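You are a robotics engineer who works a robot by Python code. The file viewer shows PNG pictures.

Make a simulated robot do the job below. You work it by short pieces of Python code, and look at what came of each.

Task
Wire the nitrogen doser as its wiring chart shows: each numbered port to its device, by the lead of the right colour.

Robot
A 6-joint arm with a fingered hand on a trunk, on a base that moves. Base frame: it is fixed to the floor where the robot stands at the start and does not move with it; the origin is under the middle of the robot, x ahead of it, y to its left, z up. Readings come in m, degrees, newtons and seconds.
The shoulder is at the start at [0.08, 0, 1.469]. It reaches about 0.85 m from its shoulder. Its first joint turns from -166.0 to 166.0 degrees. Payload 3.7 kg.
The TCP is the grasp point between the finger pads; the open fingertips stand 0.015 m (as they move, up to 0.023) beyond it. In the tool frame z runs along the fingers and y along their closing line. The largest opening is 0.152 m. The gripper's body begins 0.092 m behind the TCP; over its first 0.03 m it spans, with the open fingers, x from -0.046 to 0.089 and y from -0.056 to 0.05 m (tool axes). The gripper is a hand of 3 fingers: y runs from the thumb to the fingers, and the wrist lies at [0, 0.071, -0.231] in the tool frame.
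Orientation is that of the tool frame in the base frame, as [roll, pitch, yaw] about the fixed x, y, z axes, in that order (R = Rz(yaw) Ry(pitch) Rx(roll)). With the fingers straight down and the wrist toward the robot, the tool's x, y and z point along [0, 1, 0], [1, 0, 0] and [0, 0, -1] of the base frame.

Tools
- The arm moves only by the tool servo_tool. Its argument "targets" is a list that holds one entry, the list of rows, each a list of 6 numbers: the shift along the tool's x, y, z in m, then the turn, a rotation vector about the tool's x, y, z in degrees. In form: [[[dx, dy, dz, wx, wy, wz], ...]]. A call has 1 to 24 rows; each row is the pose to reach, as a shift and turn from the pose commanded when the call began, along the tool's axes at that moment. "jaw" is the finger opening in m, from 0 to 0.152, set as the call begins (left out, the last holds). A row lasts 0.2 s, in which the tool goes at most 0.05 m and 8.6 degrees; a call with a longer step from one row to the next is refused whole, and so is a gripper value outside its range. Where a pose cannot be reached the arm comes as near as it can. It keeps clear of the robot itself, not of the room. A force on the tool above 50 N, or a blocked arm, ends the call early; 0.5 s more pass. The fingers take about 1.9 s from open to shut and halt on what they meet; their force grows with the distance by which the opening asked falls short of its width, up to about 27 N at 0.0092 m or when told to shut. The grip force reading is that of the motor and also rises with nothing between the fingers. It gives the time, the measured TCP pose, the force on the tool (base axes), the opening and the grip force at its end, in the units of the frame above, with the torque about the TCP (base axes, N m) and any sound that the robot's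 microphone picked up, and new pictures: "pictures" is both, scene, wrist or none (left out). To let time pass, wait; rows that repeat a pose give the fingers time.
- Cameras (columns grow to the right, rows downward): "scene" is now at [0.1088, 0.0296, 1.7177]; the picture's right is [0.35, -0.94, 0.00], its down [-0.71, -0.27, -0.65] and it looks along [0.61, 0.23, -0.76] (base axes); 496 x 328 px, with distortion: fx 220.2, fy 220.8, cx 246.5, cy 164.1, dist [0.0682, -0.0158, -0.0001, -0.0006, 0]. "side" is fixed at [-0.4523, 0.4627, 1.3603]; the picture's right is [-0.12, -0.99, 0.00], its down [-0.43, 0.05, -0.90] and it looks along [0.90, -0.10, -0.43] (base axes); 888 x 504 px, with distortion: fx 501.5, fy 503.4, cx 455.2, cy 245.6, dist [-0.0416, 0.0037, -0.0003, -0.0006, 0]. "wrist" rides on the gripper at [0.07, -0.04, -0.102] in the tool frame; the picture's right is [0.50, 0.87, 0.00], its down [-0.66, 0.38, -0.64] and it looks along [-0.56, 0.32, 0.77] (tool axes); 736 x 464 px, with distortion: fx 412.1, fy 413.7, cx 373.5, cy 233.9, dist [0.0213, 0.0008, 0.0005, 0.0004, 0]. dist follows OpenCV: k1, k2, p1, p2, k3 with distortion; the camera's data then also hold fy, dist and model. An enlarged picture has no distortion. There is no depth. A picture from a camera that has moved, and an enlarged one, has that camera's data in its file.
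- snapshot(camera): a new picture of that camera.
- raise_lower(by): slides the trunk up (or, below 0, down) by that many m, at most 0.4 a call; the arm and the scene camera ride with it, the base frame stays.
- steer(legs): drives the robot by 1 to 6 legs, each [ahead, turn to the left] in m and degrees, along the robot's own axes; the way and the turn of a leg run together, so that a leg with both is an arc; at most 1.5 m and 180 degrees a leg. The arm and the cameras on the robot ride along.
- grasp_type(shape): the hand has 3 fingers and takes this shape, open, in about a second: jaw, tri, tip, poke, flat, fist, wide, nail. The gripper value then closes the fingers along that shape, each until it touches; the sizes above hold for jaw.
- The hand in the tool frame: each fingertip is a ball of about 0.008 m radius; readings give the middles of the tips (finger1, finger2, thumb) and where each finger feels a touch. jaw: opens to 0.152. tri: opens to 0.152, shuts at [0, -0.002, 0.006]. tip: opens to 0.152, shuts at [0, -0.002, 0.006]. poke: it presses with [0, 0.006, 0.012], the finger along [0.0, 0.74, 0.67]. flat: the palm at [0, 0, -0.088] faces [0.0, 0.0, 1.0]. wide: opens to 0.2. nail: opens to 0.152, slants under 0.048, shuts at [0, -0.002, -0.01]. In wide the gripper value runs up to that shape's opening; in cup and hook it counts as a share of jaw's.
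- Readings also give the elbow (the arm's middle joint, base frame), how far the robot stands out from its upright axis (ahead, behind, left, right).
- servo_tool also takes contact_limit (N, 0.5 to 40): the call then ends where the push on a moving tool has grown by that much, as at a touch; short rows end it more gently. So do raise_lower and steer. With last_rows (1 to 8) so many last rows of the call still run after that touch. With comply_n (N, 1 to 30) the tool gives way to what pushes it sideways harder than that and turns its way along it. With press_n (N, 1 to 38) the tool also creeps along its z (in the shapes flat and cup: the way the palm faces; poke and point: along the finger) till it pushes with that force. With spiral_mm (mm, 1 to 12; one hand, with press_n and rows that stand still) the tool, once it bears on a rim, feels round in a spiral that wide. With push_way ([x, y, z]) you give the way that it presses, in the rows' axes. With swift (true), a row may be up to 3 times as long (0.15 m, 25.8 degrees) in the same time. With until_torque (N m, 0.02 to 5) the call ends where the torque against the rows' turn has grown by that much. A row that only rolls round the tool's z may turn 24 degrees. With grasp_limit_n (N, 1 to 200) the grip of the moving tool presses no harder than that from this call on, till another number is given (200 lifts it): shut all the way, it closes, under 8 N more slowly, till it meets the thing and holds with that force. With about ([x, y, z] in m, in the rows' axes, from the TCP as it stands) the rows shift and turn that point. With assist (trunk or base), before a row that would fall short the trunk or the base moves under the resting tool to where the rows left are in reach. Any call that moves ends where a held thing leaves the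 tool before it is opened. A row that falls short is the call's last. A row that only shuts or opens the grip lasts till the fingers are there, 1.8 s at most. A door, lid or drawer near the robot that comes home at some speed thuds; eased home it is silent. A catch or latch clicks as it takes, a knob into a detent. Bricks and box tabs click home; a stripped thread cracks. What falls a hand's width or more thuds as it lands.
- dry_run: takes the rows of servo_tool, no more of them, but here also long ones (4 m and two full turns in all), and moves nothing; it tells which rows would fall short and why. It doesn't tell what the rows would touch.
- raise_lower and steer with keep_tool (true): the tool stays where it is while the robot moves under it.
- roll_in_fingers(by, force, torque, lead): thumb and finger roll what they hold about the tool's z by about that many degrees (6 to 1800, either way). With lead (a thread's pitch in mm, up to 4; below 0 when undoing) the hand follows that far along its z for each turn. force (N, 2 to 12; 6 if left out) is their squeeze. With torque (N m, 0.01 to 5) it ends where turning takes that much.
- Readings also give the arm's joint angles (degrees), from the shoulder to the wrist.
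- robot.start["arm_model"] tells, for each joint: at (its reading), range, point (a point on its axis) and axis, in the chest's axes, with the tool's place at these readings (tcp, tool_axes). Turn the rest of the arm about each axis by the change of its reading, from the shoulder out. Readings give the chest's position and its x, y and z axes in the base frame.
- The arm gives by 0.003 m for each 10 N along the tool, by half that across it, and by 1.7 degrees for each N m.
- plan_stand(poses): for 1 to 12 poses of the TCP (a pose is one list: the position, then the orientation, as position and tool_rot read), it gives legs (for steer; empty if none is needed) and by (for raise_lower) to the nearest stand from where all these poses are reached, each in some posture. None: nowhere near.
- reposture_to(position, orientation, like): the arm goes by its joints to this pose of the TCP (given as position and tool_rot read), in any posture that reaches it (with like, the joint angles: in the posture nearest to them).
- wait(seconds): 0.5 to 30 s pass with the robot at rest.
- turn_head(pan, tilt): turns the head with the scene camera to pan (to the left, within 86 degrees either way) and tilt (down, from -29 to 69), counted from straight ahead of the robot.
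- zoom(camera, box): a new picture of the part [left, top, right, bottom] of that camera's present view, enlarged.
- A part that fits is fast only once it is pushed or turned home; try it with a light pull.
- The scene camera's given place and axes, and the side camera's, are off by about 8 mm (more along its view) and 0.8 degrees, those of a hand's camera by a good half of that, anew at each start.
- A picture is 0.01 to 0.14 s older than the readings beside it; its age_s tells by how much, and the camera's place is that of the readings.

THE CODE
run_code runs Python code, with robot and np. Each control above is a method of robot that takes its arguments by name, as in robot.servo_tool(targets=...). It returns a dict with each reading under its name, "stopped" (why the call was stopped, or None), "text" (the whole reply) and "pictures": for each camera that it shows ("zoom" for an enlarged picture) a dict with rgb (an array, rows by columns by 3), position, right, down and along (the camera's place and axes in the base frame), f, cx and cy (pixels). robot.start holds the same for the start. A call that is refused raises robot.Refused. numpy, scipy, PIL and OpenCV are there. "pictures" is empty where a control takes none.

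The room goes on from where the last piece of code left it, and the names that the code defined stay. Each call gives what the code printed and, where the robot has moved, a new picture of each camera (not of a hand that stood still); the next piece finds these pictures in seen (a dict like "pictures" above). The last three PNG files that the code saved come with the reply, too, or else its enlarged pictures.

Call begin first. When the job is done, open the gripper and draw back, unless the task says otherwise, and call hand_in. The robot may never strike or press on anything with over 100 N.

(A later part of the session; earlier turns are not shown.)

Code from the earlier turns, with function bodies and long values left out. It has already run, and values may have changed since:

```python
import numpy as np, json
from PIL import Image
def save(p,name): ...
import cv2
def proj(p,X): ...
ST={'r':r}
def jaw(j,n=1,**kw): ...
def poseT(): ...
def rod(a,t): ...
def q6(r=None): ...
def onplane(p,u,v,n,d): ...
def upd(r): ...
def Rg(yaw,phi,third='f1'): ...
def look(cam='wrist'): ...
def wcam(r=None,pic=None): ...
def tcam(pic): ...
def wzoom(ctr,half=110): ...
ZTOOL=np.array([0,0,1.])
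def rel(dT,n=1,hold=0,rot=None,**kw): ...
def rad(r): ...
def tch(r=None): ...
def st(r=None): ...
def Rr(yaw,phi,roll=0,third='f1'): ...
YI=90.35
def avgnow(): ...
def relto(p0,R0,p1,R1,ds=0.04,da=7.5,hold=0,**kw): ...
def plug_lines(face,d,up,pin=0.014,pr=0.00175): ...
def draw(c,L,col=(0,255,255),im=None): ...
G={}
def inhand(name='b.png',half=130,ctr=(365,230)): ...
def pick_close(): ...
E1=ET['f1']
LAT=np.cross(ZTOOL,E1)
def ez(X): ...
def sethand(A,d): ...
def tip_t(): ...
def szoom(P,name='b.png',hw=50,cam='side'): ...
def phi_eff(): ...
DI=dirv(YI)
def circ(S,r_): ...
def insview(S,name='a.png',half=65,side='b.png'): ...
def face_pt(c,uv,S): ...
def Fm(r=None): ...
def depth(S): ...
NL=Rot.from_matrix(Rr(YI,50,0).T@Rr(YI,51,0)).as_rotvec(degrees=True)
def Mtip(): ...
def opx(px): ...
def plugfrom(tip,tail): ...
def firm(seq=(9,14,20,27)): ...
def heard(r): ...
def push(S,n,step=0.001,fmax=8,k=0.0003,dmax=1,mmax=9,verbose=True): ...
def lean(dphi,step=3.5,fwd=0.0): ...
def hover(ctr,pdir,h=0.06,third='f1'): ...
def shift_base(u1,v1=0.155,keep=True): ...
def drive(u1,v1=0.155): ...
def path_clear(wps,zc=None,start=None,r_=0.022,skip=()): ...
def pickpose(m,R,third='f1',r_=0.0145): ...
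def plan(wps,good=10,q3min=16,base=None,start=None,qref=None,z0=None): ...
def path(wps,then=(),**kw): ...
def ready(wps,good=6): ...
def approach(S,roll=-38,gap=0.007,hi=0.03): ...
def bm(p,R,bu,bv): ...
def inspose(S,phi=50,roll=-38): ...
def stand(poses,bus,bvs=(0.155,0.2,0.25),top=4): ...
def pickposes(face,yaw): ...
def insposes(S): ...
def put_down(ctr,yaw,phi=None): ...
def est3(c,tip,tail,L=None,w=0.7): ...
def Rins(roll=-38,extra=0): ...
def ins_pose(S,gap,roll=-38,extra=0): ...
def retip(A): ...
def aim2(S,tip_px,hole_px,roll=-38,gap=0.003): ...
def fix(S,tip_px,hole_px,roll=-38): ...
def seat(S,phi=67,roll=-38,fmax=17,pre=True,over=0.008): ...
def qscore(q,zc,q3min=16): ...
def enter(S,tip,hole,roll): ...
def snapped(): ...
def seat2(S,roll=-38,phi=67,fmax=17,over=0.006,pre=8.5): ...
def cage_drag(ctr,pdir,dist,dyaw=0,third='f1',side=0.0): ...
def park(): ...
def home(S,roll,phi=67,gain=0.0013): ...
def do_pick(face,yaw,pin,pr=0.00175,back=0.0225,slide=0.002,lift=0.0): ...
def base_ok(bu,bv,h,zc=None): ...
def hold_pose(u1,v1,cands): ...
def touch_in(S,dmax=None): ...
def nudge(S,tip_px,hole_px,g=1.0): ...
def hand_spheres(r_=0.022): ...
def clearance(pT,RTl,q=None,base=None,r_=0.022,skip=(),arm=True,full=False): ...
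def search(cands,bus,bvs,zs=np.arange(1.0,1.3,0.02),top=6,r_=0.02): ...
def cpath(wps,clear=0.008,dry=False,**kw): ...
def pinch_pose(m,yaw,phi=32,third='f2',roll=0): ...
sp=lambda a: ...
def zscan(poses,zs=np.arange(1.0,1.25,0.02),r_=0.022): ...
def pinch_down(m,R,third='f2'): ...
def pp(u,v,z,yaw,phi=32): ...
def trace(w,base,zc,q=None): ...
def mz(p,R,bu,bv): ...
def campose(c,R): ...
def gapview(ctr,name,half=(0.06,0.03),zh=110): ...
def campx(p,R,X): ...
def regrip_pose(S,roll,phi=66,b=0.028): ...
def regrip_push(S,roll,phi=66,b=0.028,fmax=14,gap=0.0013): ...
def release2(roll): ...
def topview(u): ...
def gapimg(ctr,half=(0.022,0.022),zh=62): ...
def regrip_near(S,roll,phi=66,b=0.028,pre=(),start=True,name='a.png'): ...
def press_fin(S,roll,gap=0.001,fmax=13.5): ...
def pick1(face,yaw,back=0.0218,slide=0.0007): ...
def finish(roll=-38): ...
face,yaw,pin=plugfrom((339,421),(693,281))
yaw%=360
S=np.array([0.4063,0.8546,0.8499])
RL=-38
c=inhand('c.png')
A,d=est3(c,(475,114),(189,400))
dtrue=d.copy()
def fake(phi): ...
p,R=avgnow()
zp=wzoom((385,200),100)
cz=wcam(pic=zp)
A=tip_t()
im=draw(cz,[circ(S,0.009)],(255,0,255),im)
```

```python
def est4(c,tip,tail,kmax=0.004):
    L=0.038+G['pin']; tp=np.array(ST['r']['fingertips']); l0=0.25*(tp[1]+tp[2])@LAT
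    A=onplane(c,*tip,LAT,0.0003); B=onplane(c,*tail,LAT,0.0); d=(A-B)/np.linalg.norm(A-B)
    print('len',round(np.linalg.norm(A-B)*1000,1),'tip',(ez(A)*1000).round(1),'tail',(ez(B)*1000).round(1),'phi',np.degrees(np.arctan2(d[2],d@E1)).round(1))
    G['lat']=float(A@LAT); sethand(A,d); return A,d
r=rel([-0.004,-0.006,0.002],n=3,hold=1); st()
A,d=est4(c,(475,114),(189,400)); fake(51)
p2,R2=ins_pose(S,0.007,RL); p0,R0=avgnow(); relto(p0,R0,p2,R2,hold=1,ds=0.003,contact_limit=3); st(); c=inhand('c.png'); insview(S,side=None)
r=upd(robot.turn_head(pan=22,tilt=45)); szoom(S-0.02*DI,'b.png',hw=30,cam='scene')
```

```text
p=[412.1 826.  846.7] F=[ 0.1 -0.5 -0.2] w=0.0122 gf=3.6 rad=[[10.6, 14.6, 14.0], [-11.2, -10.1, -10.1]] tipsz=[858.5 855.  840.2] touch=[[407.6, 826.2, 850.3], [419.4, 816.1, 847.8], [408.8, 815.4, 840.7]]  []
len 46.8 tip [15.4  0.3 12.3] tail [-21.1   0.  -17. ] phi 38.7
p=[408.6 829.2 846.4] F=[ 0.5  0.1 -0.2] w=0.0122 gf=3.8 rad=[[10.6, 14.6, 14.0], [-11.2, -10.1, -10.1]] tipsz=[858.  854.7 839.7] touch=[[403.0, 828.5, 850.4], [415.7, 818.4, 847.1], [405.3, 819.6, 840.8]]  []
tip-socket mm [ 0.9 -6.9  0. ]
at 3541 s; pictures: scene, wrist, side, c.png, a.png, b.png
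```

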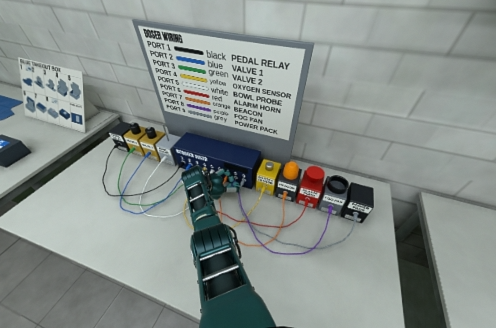

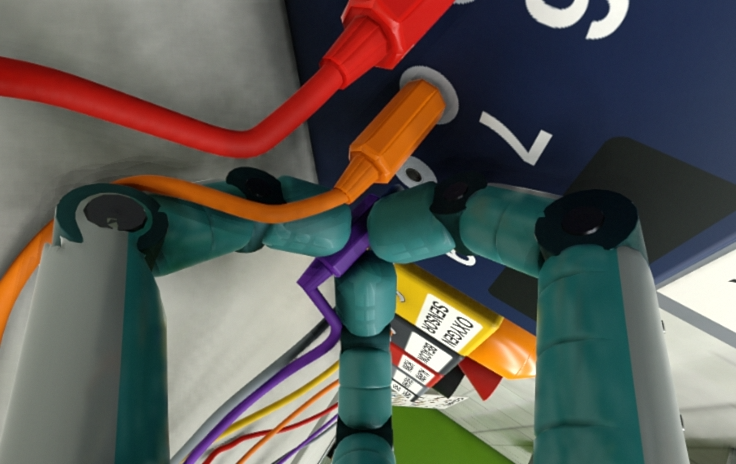

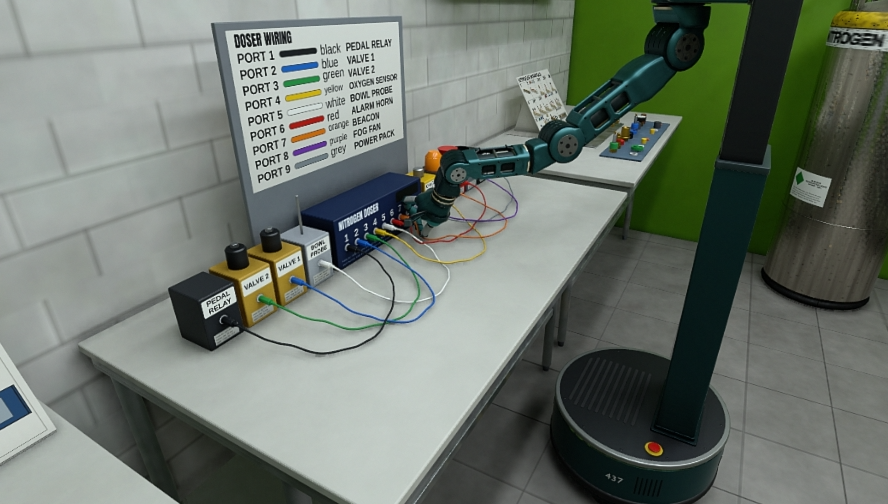

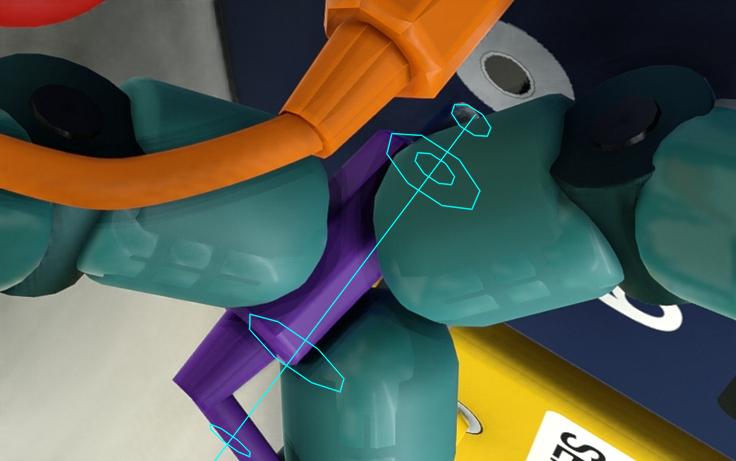

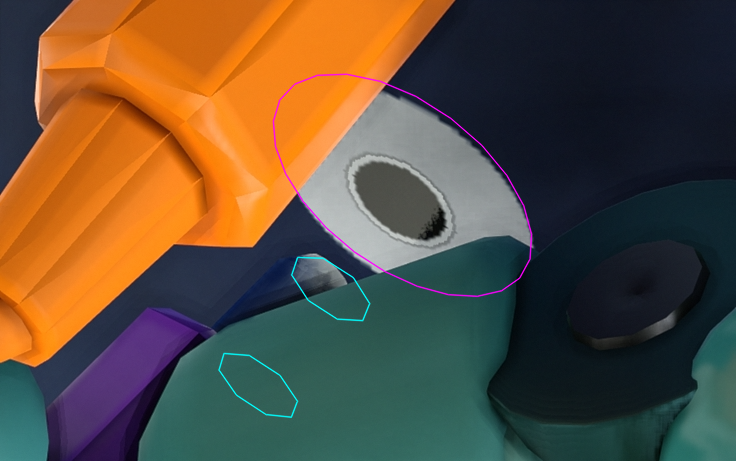

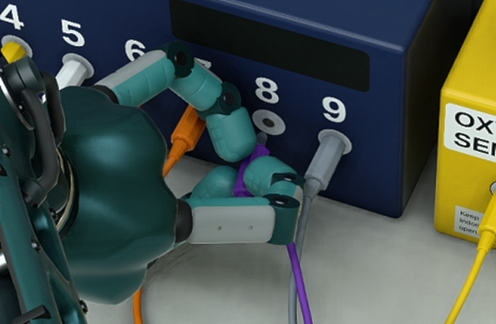

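```python
look(); p,R=avgnow()
A=onplane(G['ct'],338,282,LAT,0.0003); sethand(A,G['d_t']); H=face_pt(G['cz'],(401,199),S); G['H']=H
print('hole',(H*1000).round(1),'tip->hole',((H-(p+R@A))*1000).round(1))
R1=Rins(RL); relto(p,R,H-0.003*DI-R1@A,R1,hold=2); look(); p,R=avgnow(); e=H-(p+R@A); print('left',(e*1000).round(1))
lat=e-DI*(e@DI)
if np.linalg.norm(lat)>0.0008: rel(lat,hold=2)
r=rel(0.0065*DI,n=16,contact_limit=1.5); r=upd(robot.wait(seconds=0.5)); st(); print('depth',depth(S)*1000,Mtip().round(2)); insview(S,side=None,half=62); szoom(S-0.02*DI,'b.png',hw=22,cam='scene')
```

```text
hole [407.2 854.6 850.1] tip->hole [ 0.1  7.3 -0. ]
left [-0.3  2.8  0. ]
p=[408.9 835.4 845.9] F=[-0.5 -0.9 -0. ] w=0.0108 gf=3.6 rad=[[10.5, 14.8, 14.0], [-11.6, -9.6, -10.1]] tipsz=[857.7 854.2 839.3] touch=[[405.2, 834.6, 850.8], [416.2, 827.2, 845.4], [408.4, 827.2, 838.1]]  []
depth -0.38152922123374433 [ 0.   -0.01  0.07]
tip-socket mm [ 0.5 -0.5 -0.4]
at 3546 s; pictures: scene, wrist, side, a.png, b.png
```

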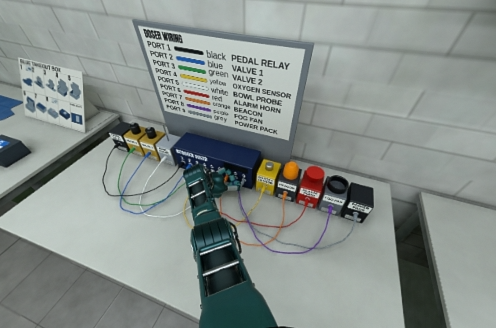

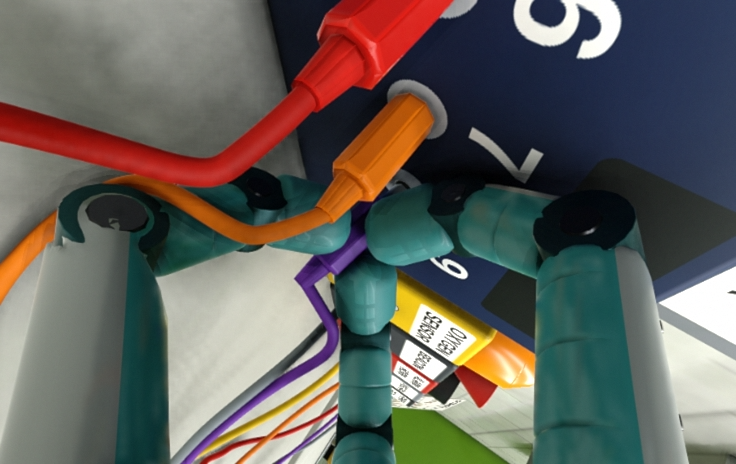

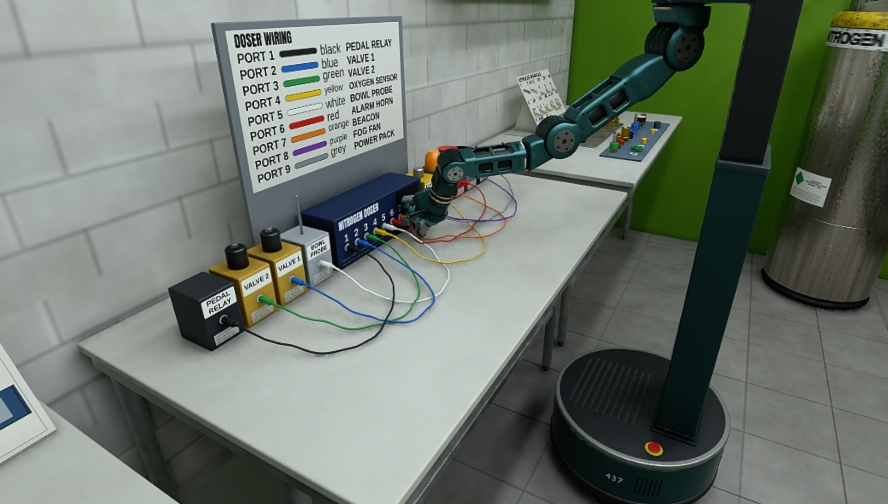

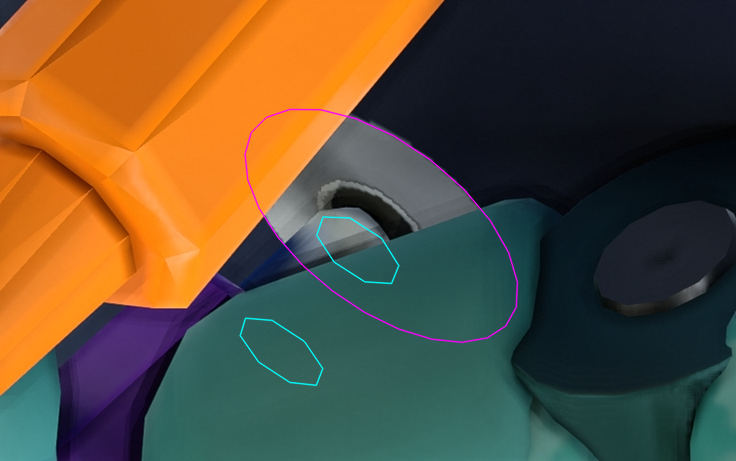

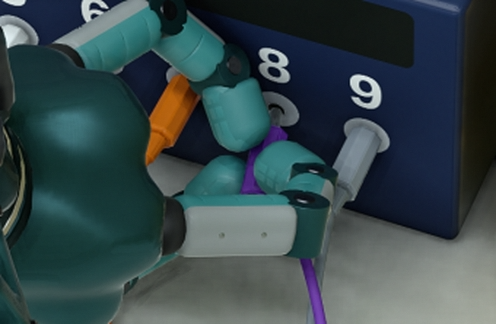

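```python
res=push(S,8,step=0.0006,fmax=2.6,k=0.0001,dmax=0.0035,mmax=0.16); st(); print(Mtip().round(3)); insview(S,side=None,half=62); szoom(S-0.02*DI,'b.png',hw=22,cam='scene'); c=inhand('c.png')
```

```text
d-0.4 F[ 0.4 -1.2  0.6] M0.05  | d-0.2 F[ 0.4 -2.1  0.2] M0.04  | d0.2 F[-0.3 -2.9 -0.3] M0.03 
push -> force
p=[410.  835.9 846.2] F=[-0.3 -2.9 -0.3] w=0.0093 gf=4.4 rad=[[9.4, 14.3, 13.7], [-12.1, -10.0, -9.2]] tipsz=[857.3 854.8 839.4] touch=[[405.7, 834.4, 848.8], [416.9, 827.4, 846.2], [409.1, 828.1, 839.4]]  []
[-0.019  0.004  0.017]
tip-socket mm [ 0.8 -0.  -0. ]
at 3549 s; pictures: scene, wrist, side, a.png, b.png, c.png
```

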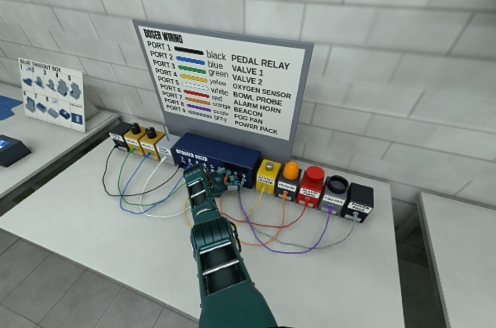

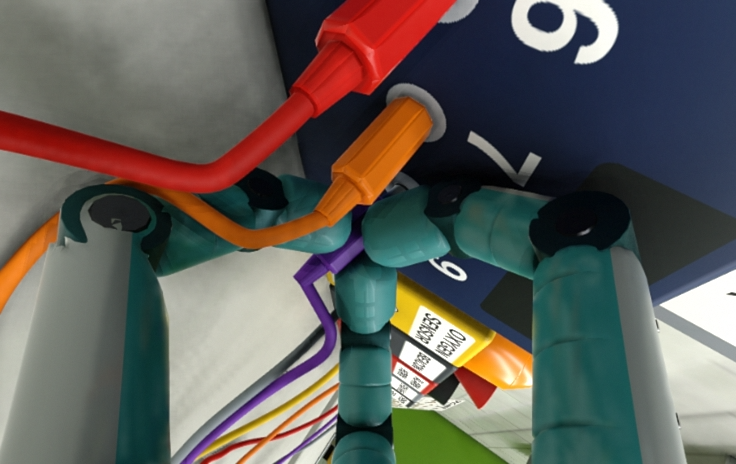

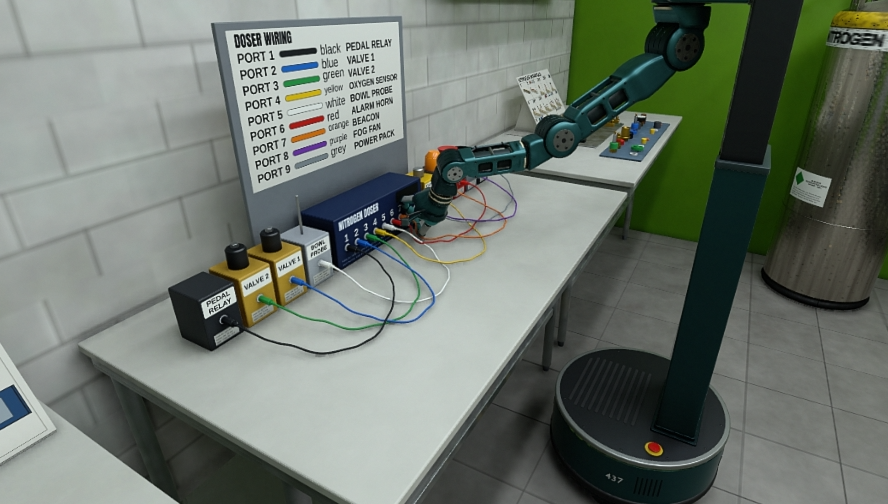

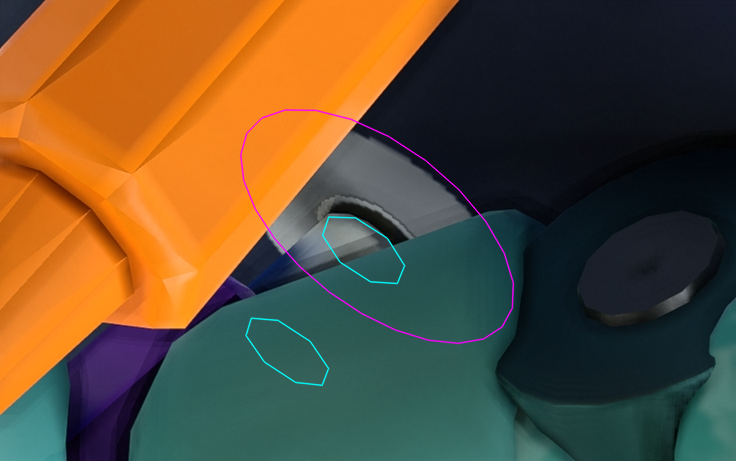

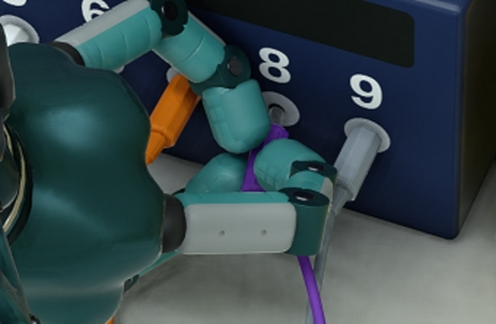

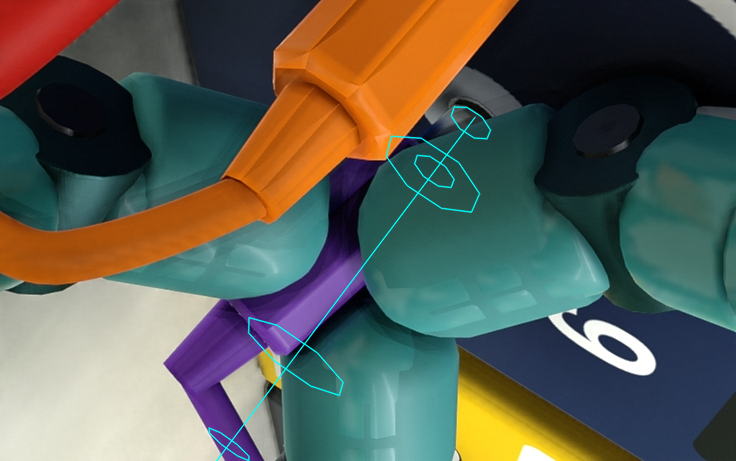

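```python
UP=rod(DI,np.radians(RL))@np.array([0,0,1.])
def lift_steps(n,step=0.0012,f0=2.2):
    for i in range(n):
        F=Fm(); ax=np.clip((f0+F@DI)*0.00035,-0.0006,0.0008)
        r=rel(step*UP+ax*DI,hold=3); F=Fm(); print(f"ax{-F@DI:.1f} up{F@UP:.1f} side{F@np.cross(DI,UP):.1f} w{r['gripper_width']} f1 {rad(r)[0][0]*1000:.1f}",r['stopped'] or '',heard(r))
        if r['stopped'] or abs(F@UP)>3: break
lift_steps(4); st(); c=inhand('c.png'); insview(S,side=None,half=62)
```

```text
ax2.3 up-0.9 side0.0 w0.009 f1 7.7  []
ax2.3 up-1.4 side0.1 w0.0088 f1 6.9  []
ax3.1 up-1.4 side-0.0 w0.0087 f1 6.2  []
ax1.4 up-1.1 side-0.4 w0.0078 f1 8.3  []
p=[404.8 835.5 849.1] F=[ 0.4 -1.4 -1.1] w=0.0078 gf=2.8 rad=[[8.3, 13.2, 13.7], [-10.9, -8.2, -9.2]] tipsz=[859.4 855.5 842.4] touch=[None, [412.8, 826.0, 849.7], [403.0, 827.2, 841.9]]  []
tip-socket mm [-3.  -0.1  2.5]
at 3553 s; pictures: scene, wrist, side, c.png, a.png
```

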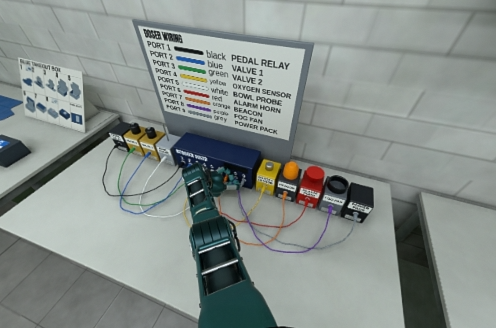

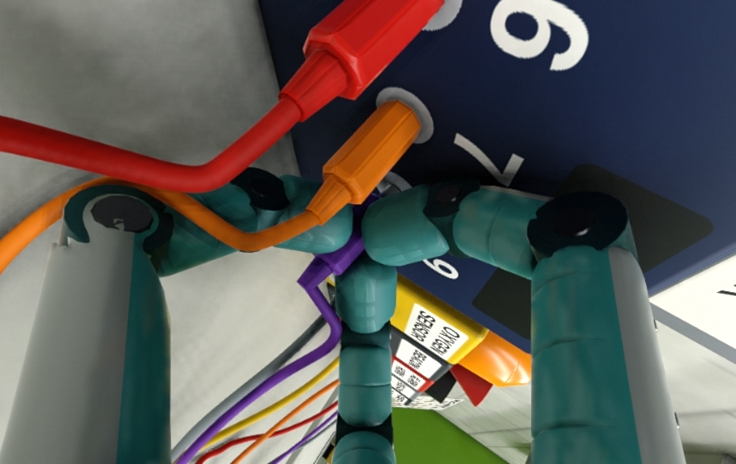

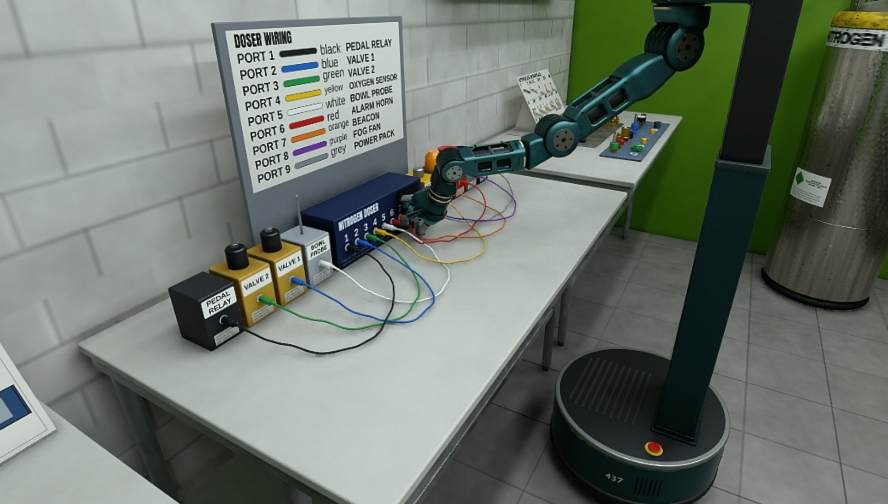

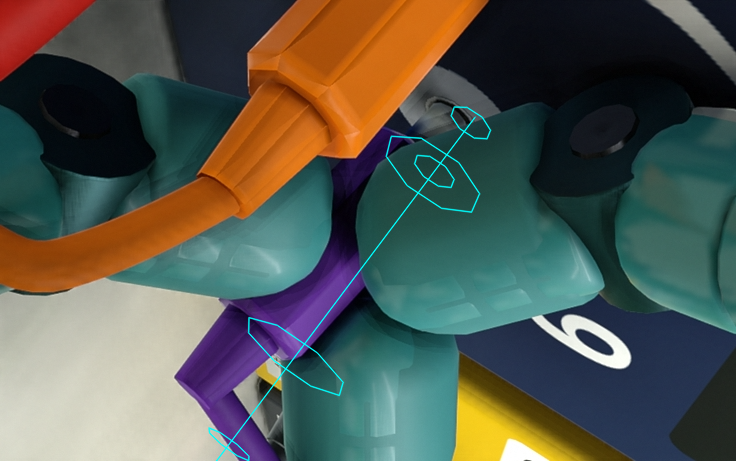

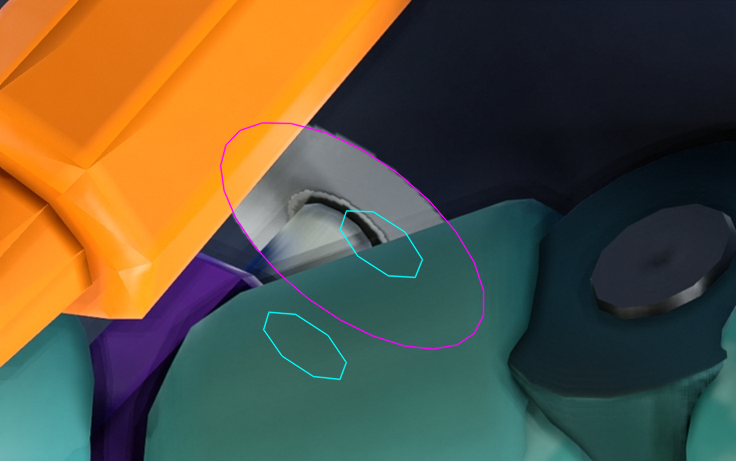

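```python
import inspect
r=look(); st()
zp=wzoom((345,240),110); save(zp,'a.png'); G['cs']=szoom(S,'b.png',hw=74)
print(LAT,E1,NL)
```

```text
p=[404.8 835.5 849. ] F=[ 0.4 -0.8 -0.7] w=0.0078 gf=3.3 rad=[[9.7, 13.2, 13.7], [-10.8, -8.2, -9.2]] tipsz=[859.6 855.4 842.3] touch=[None, [412.3, 827.3, 849.8], [403.6, 827.4, 842.0]]  []
[-0.5    0.866  0.   ] [0.866 0.5   0.   ] [-0.5    0.866  0.   ]
at 3554 s; pictures: scene, wrist, side, a.png, b.png
```

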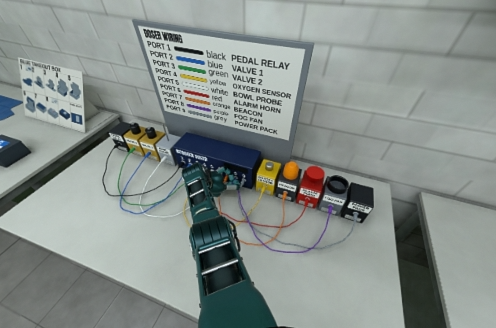

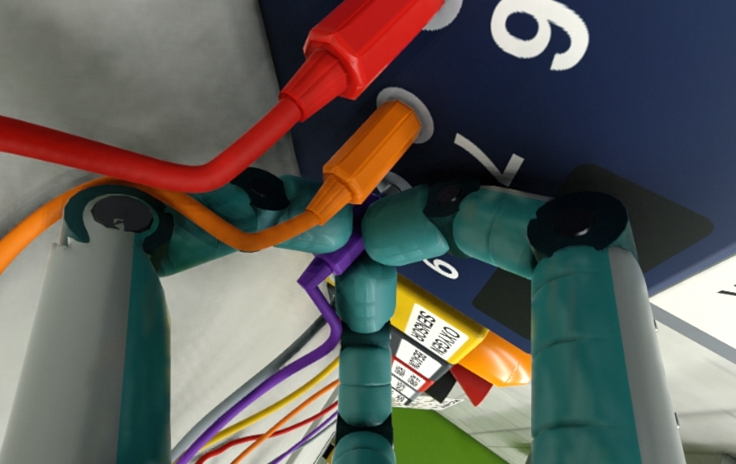

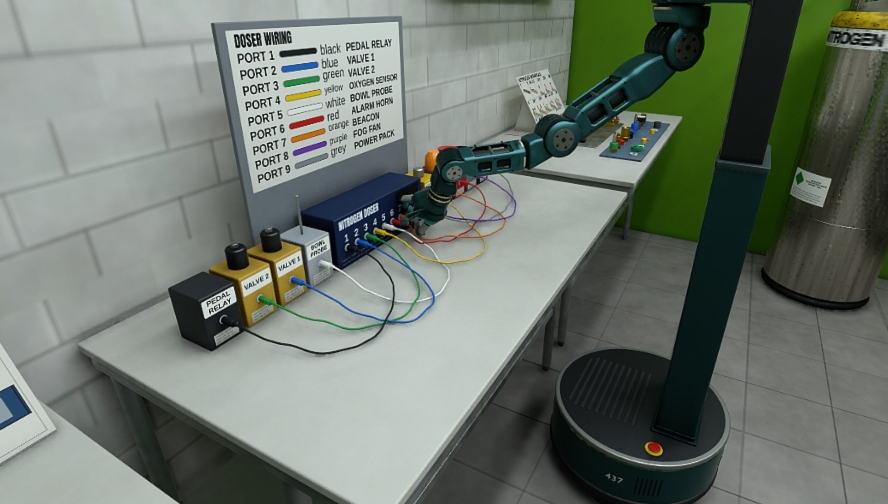

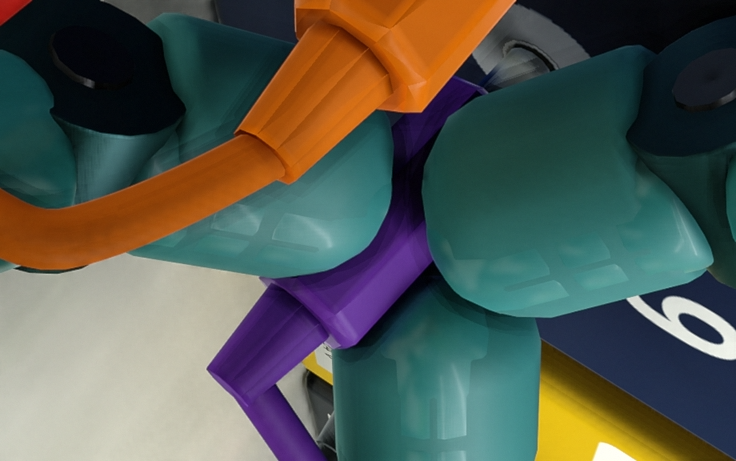

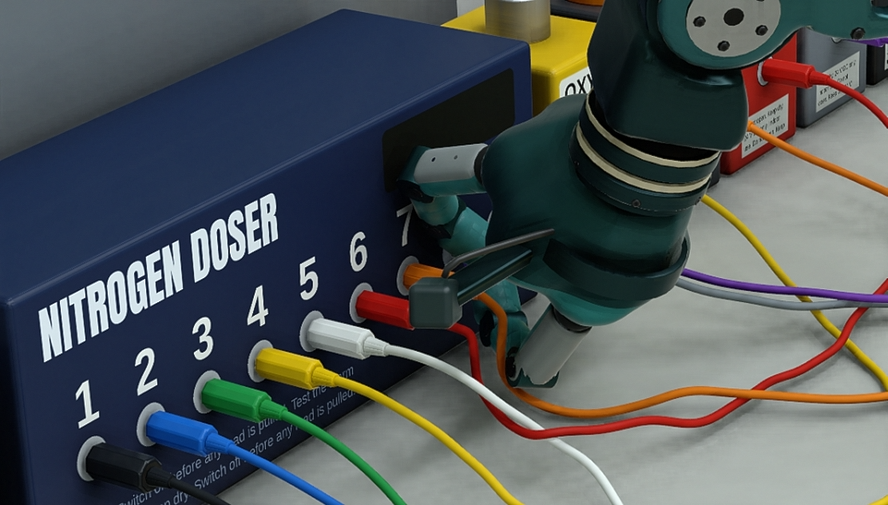

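```python
def axview(name='a.png',ctr=(350,235),half=100):
    r=look(); zp=wzoom(ctr,half); cz=wcam(pic=zp); H=G['H']
    L=[[H-0.055*DI,H]]+[circ(H-s*DI,r_) for s,r_ in ((0.0,0.002),)]
    im=draw(cz,L)
    for s in (0.0,0.005,0.01,0.015,0.02,0.03,0.04,0.05):
        uv=proj(cz,H-s*DI)[0]; cv2.circle(im,(int(uv[0]),int(uv[1])),3,(255,255,0),-1)
    Image.fromarray(im).save(name); G['cz']=cz; G['ct']=tcam(zp); return cz
axview('a.png')
lift_steps(2)
axview('b.png'); st()
```

```text
ax2.5 up-1.2 side-0.2 w0.0073 f1 6.6  []
ax1.1 up-1.4 side-0.7 w0.0074 f1 6.6  []
p=[405.3 837.1 852. ] F=[-0.3 -1.7 -1.1] w=0.0071 gf=4.1 rad=[[7.3, 13.2, 13.7], [-11.9, -8.2, -9.2]] tipsz=[862.4 858.4 845.3] touch=[None, [413.4, 828.6, 851.5], [404.1, 828.8, 844.8]]  []
at 3557 s; pictures: scene, wrist, side, a.png, b.png
```

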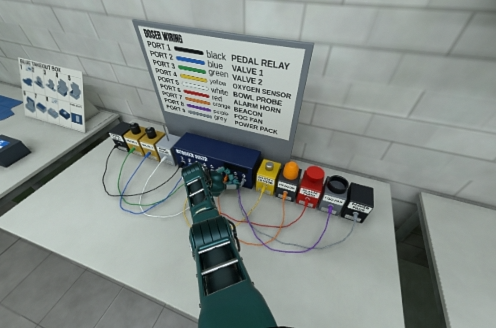

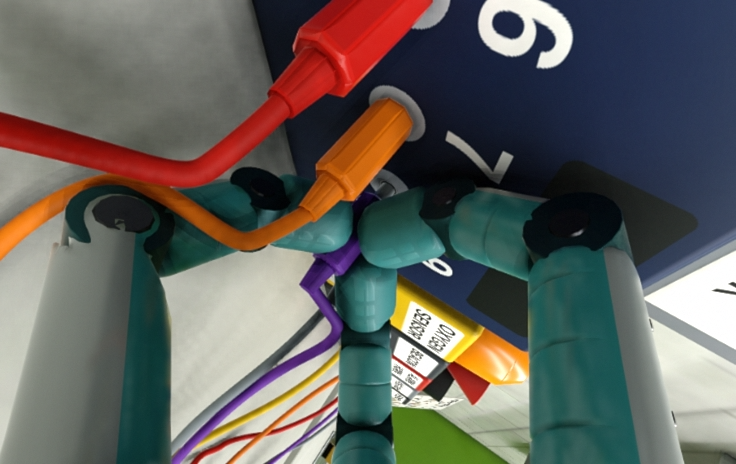

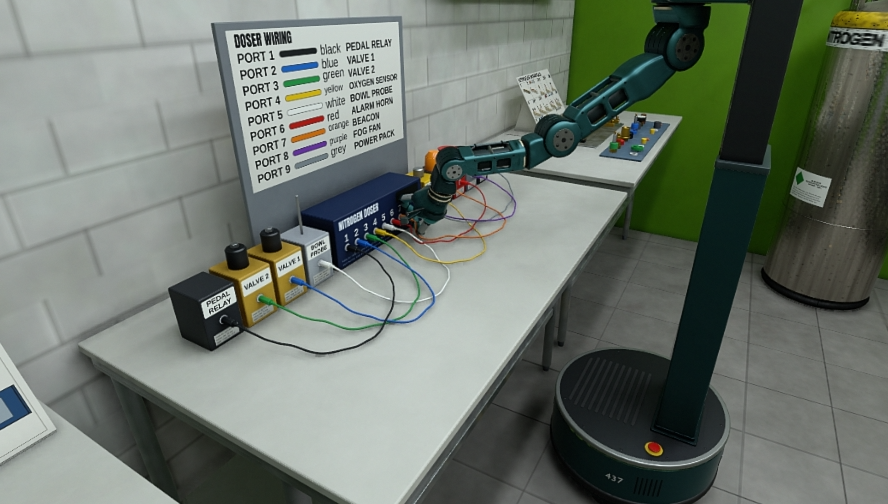

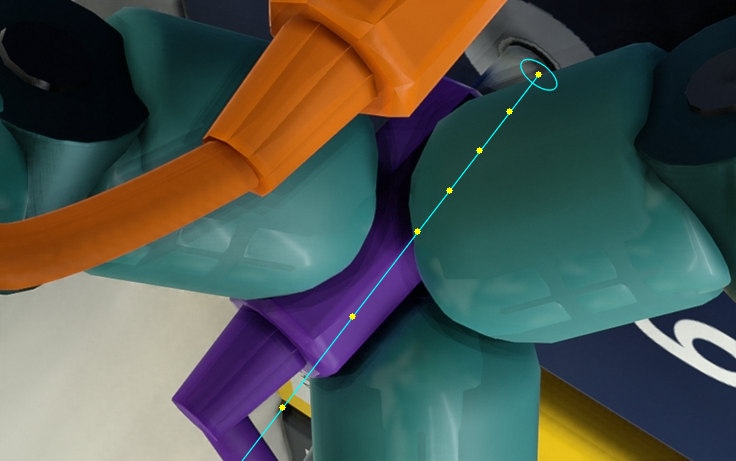

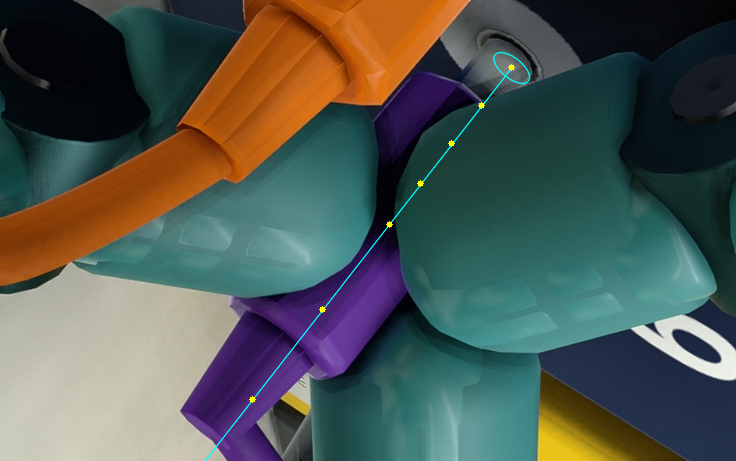

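```python
print(G['pin'],G['pr'],G['back'])
for i in range(4):
    F=Fm(); lat=F-DI*(F@DI); lat=np.where(np.abs(lat)<0.8,0,lat)
    r=rel(0.0008*DI+np.clip(0.0002*lat,-0.0004,0.0004),hold=3); st()
    if -Fm()@DI>3.2: break
axview('a.png')
```

```text
0.009 0.00275 0.0212
p=[405.5 837.8 851.9] F=[ 0.7 -3.1 -1.2] w=0.0074 gf=5.0 rad=[[6.6, 13.2, 13.7], [-11.9, -8.2, -9.2]] tipsz=[861.5 858.3 845.1] touch=[[402.1, 834.2, 854.4], [413.1, 828.7, 852.6], [404.2, 829.1, 844.6]]  []
p=[405.3 837.6 851.8] F=[-0.1 -3.6 -1. ] w=0.0063 gf=5.2 rad=[[5.8, 13.2, 13.5], [-12.8, -8.2, -8.1]] tipsz=[861.3 858.2 844.5] touch=[[403.5, 832.9, 853.3], [412.9, 828.5, 852.3], [404.3, 829.2, 845.0]]  []
at 3559 s; pictures: scene, wrist, side, a.png
```

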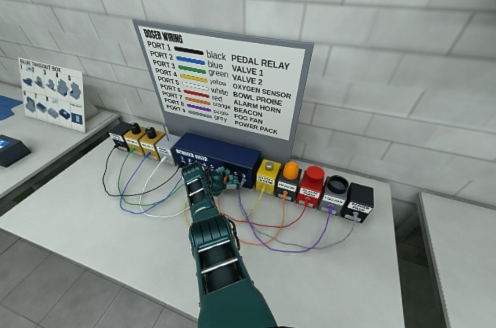

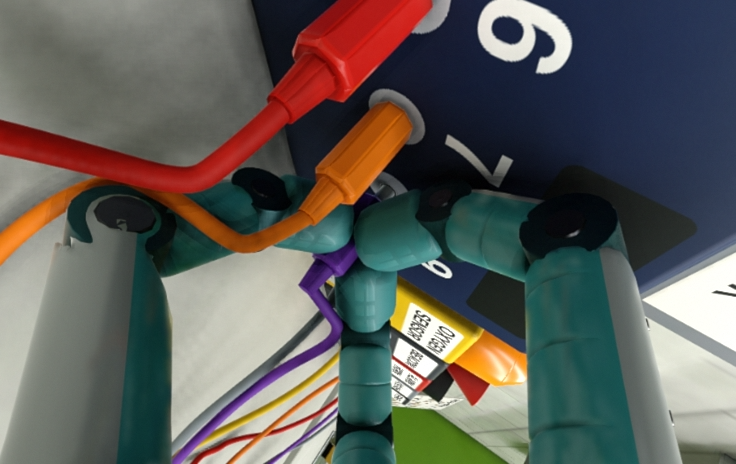

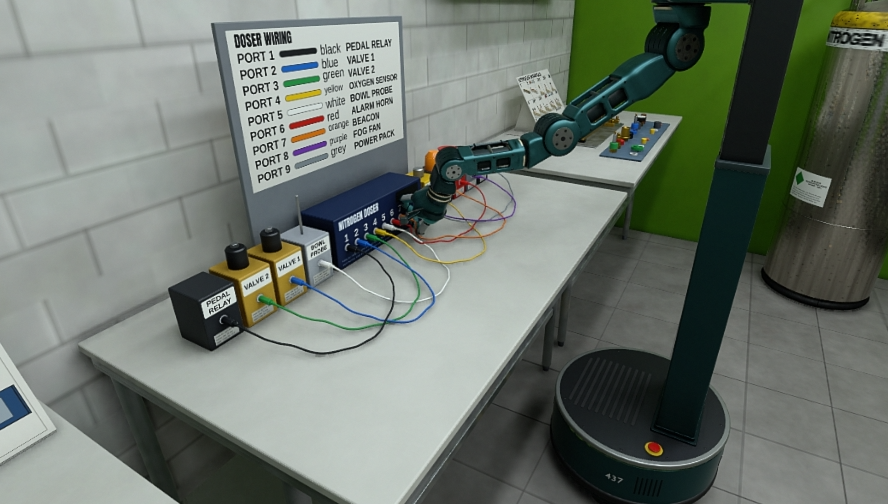

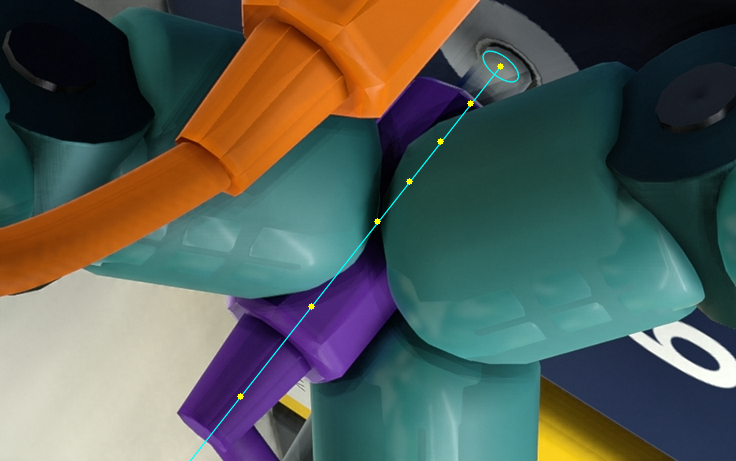

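```python
r=jaw(0.008,n=4); st()
p,R=poseT(); H=G['H']; S=H.copy()
sethand(R.T@(H+0.002*DI-p),R.T@DI); G['back']=0.0185
print('phi',phi_eff(), ez(G['face_t']-G['back']*G['d_t'])*1000)
axview('a.png'); st()
```

```text
p=[405.6 836.6 852.8] F=[ 0.7 -3.9 -1.4] w=0.0082 gf=0.1 rad=[[9.4, 13.2, 14.1], [-12.1, -8.2, -9.7]] tipsz=[864.5 859.2 845.8] touch=[[384.5, 853.4, 880.5], [413.9, 828.0, 854.0], [404.6, 828.4, 846.2]]  []
phi 50.65416148997144 [-7.1791 -0.3825 -3.825 ]
p=[405.6 836.  850.3] F=[ 1.8 -6.  -2. ] w=0.0082 gf=0.0 rad=[[11.5, 13.2, 14.1], [-9.9, -8.2, -9.7]] tipsz=[862.4 856.7 843.2] touch=[[383.3, 854.6, 879.1], [413.4, 828.2, 850.0], [404.8, 828.7, 843.1]]  []
at 3561 s; pictures: scene, wrist, side, a.png
```

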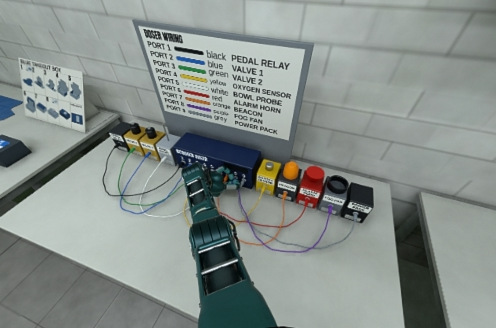

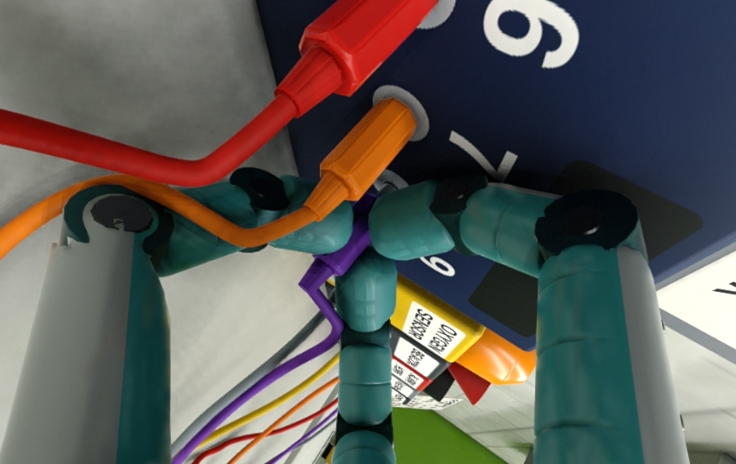

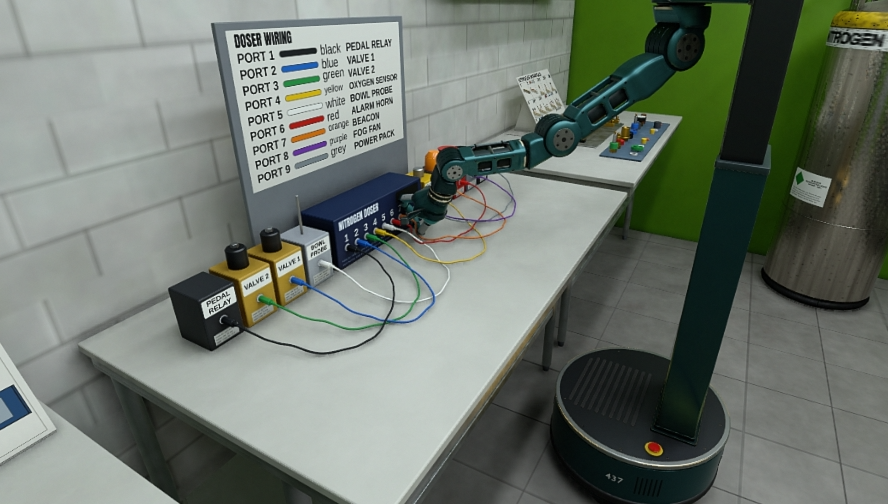

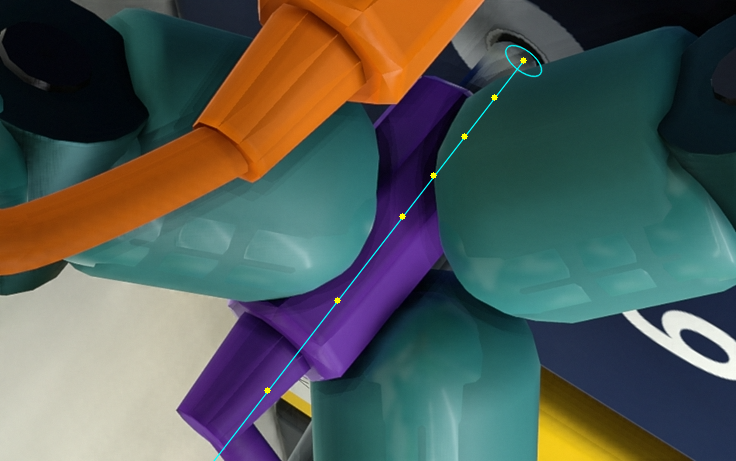

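```python
lean(2.6,step=2.7); st()
lean(2.6,step=2.7); st()
axview('a.png'); st()
```

```text
lean F[ 1.7 -7.1 -1.8]  phi 53.3
p=[406.2 836.  851. ] F=[ 1.7 -7.1 -1.8] w=0.0089 gf=0.0 rad=[[14.0, 13.2, 14.1], [-9.4, -8.2, -9.7]] tipsz=[864.3 857.  843.6] touch=[[382.6, 853.3, 879.6], [414.8, 828.9, 850.8], [405.7, 829.6, 843.2]]  []
lean F[ 1.5 -4.3 -1.5]  phi 55.9
p=[405.8 837.4 850.3] F=[ 1.5 -4.3 -1.5] w=0.0089 gf=0.1 rad=[[13.6, 13.2, 12.7], [-8.3, -8.2, -9.3]] tipsz=[863.3 855.9 843.6] touch=[None, [414.7, 830.2, 849.7], [406.1, 830.7, 842.2]]  []
p=[405.9 837.5 850.2] F=[ 1.4 -3.8 -1.4] w=0.0087 gf=0.0 rad=[[12.7, 13.2, 12.7], [-9.6, -8.2, -9.3]] tipsz=[862.5 855.8 843.5] touch=[None, [414.1, 829.9, 849.6], [405.6, 831.2, 842.3]]  []
at 3564 s; pictures: scene, wrist, side, a.png
```

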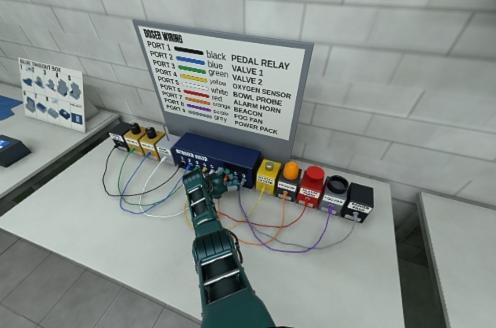

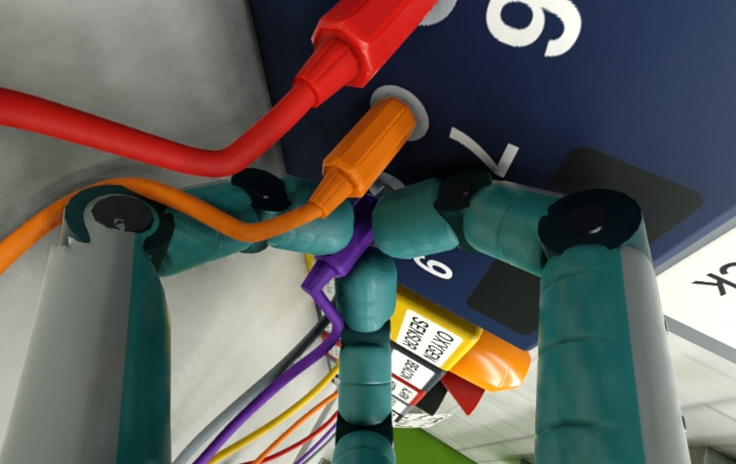

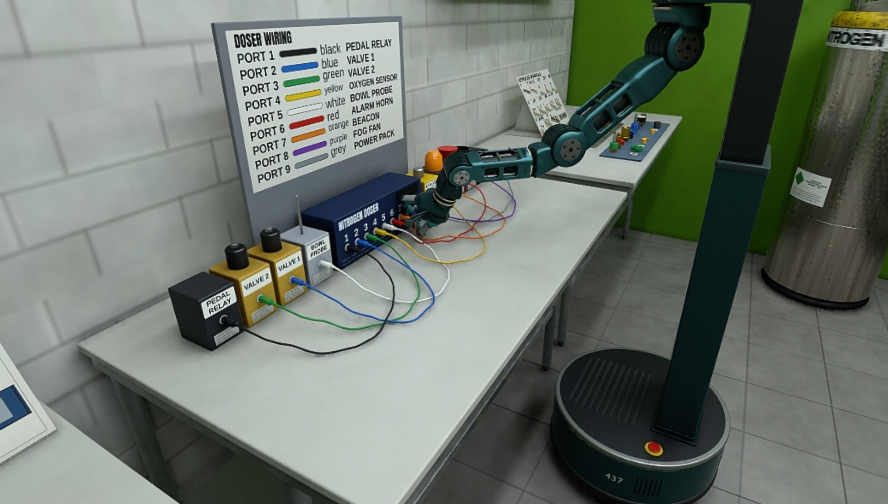

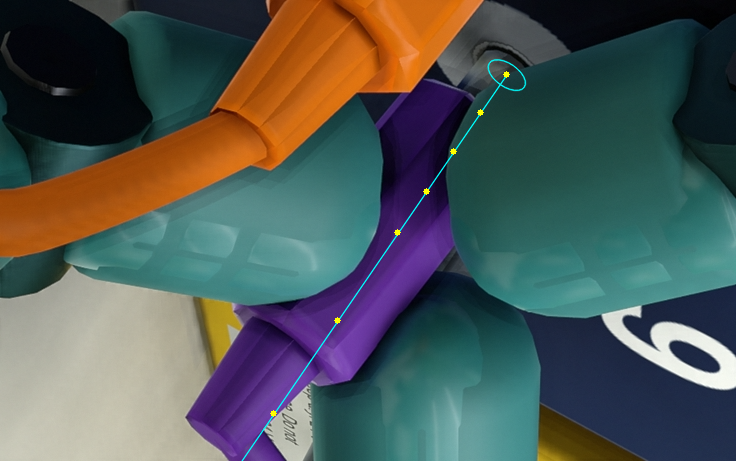

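```python
for i in range(3):
    r=rel(0.0006*UP,hold=3)
    lean(2.6,step=2.7); st()
    ax=-Fm()@DI
    if ax<2.5: r=rel(0.0005*DI,hold=3); st()
    if ax>6 or abs(Fm()@UP)>4: break
axview('a.png'); st()
```

```text
lean F[ 1.  -3.1 -2. ]  phi 58.5
p=[405.3 837.4 851.2] F=[ 1.  -3.1 -2. ] w=0.0082 gf=0.1 rad=[[12.7, 13.2, 12.7], [-9.6, -8.2, -9.3]] tipsz=[863.4 856.4 844. ] touch=[None, [414.1, 830.1, 850.3], [404.6, 831.0, 842.8]]  []
lean F[ 2.2 -2.9 -3.3]  phi 61.1
p=[404.8 837.2 851.9] F=[ 2.2 -2.9 -3.3] w=0.0082 gf=0.1 rad=[[12.7, 13.2, 12.7], [-9.6, -8.2, -9.3]] tipsz=[864.1 856.8 844.4] touch=[None, [413.1, 830.4, 851.3], [404.1, 830.0, 843.7]]  []
lean F[ 1.5 -3.4 -3.9]  phi 63.7
p=[405.3 835.9 851.7] F=[ 1.5 -3.4 -3.9] w=0.0083 gf=0.0 rad=[[12.7, 13.2, 12.7], [-9.6, -8.2, -9.3]] tipsz=[863.8 856.2 843.8] touch=[None, [413.7, 829.0, 851.7], [405.5, 829.0, 842.7]]  []
p=[405.3 836.  851.6] F=[ 1.  -2.9 -3.9] w=0.0083 gf=0.0 rad=[[12.7, 13.2, 12.7], [-9.6, -8.2, -9.3]] tipsz=[863.7 856.1 843.7] touch=[None, [413.3, 829.0, 851.8], [405.0, 830.2, 843.9]]  []
at 3571 s; pictures: scene, wrist, side, a.png
```

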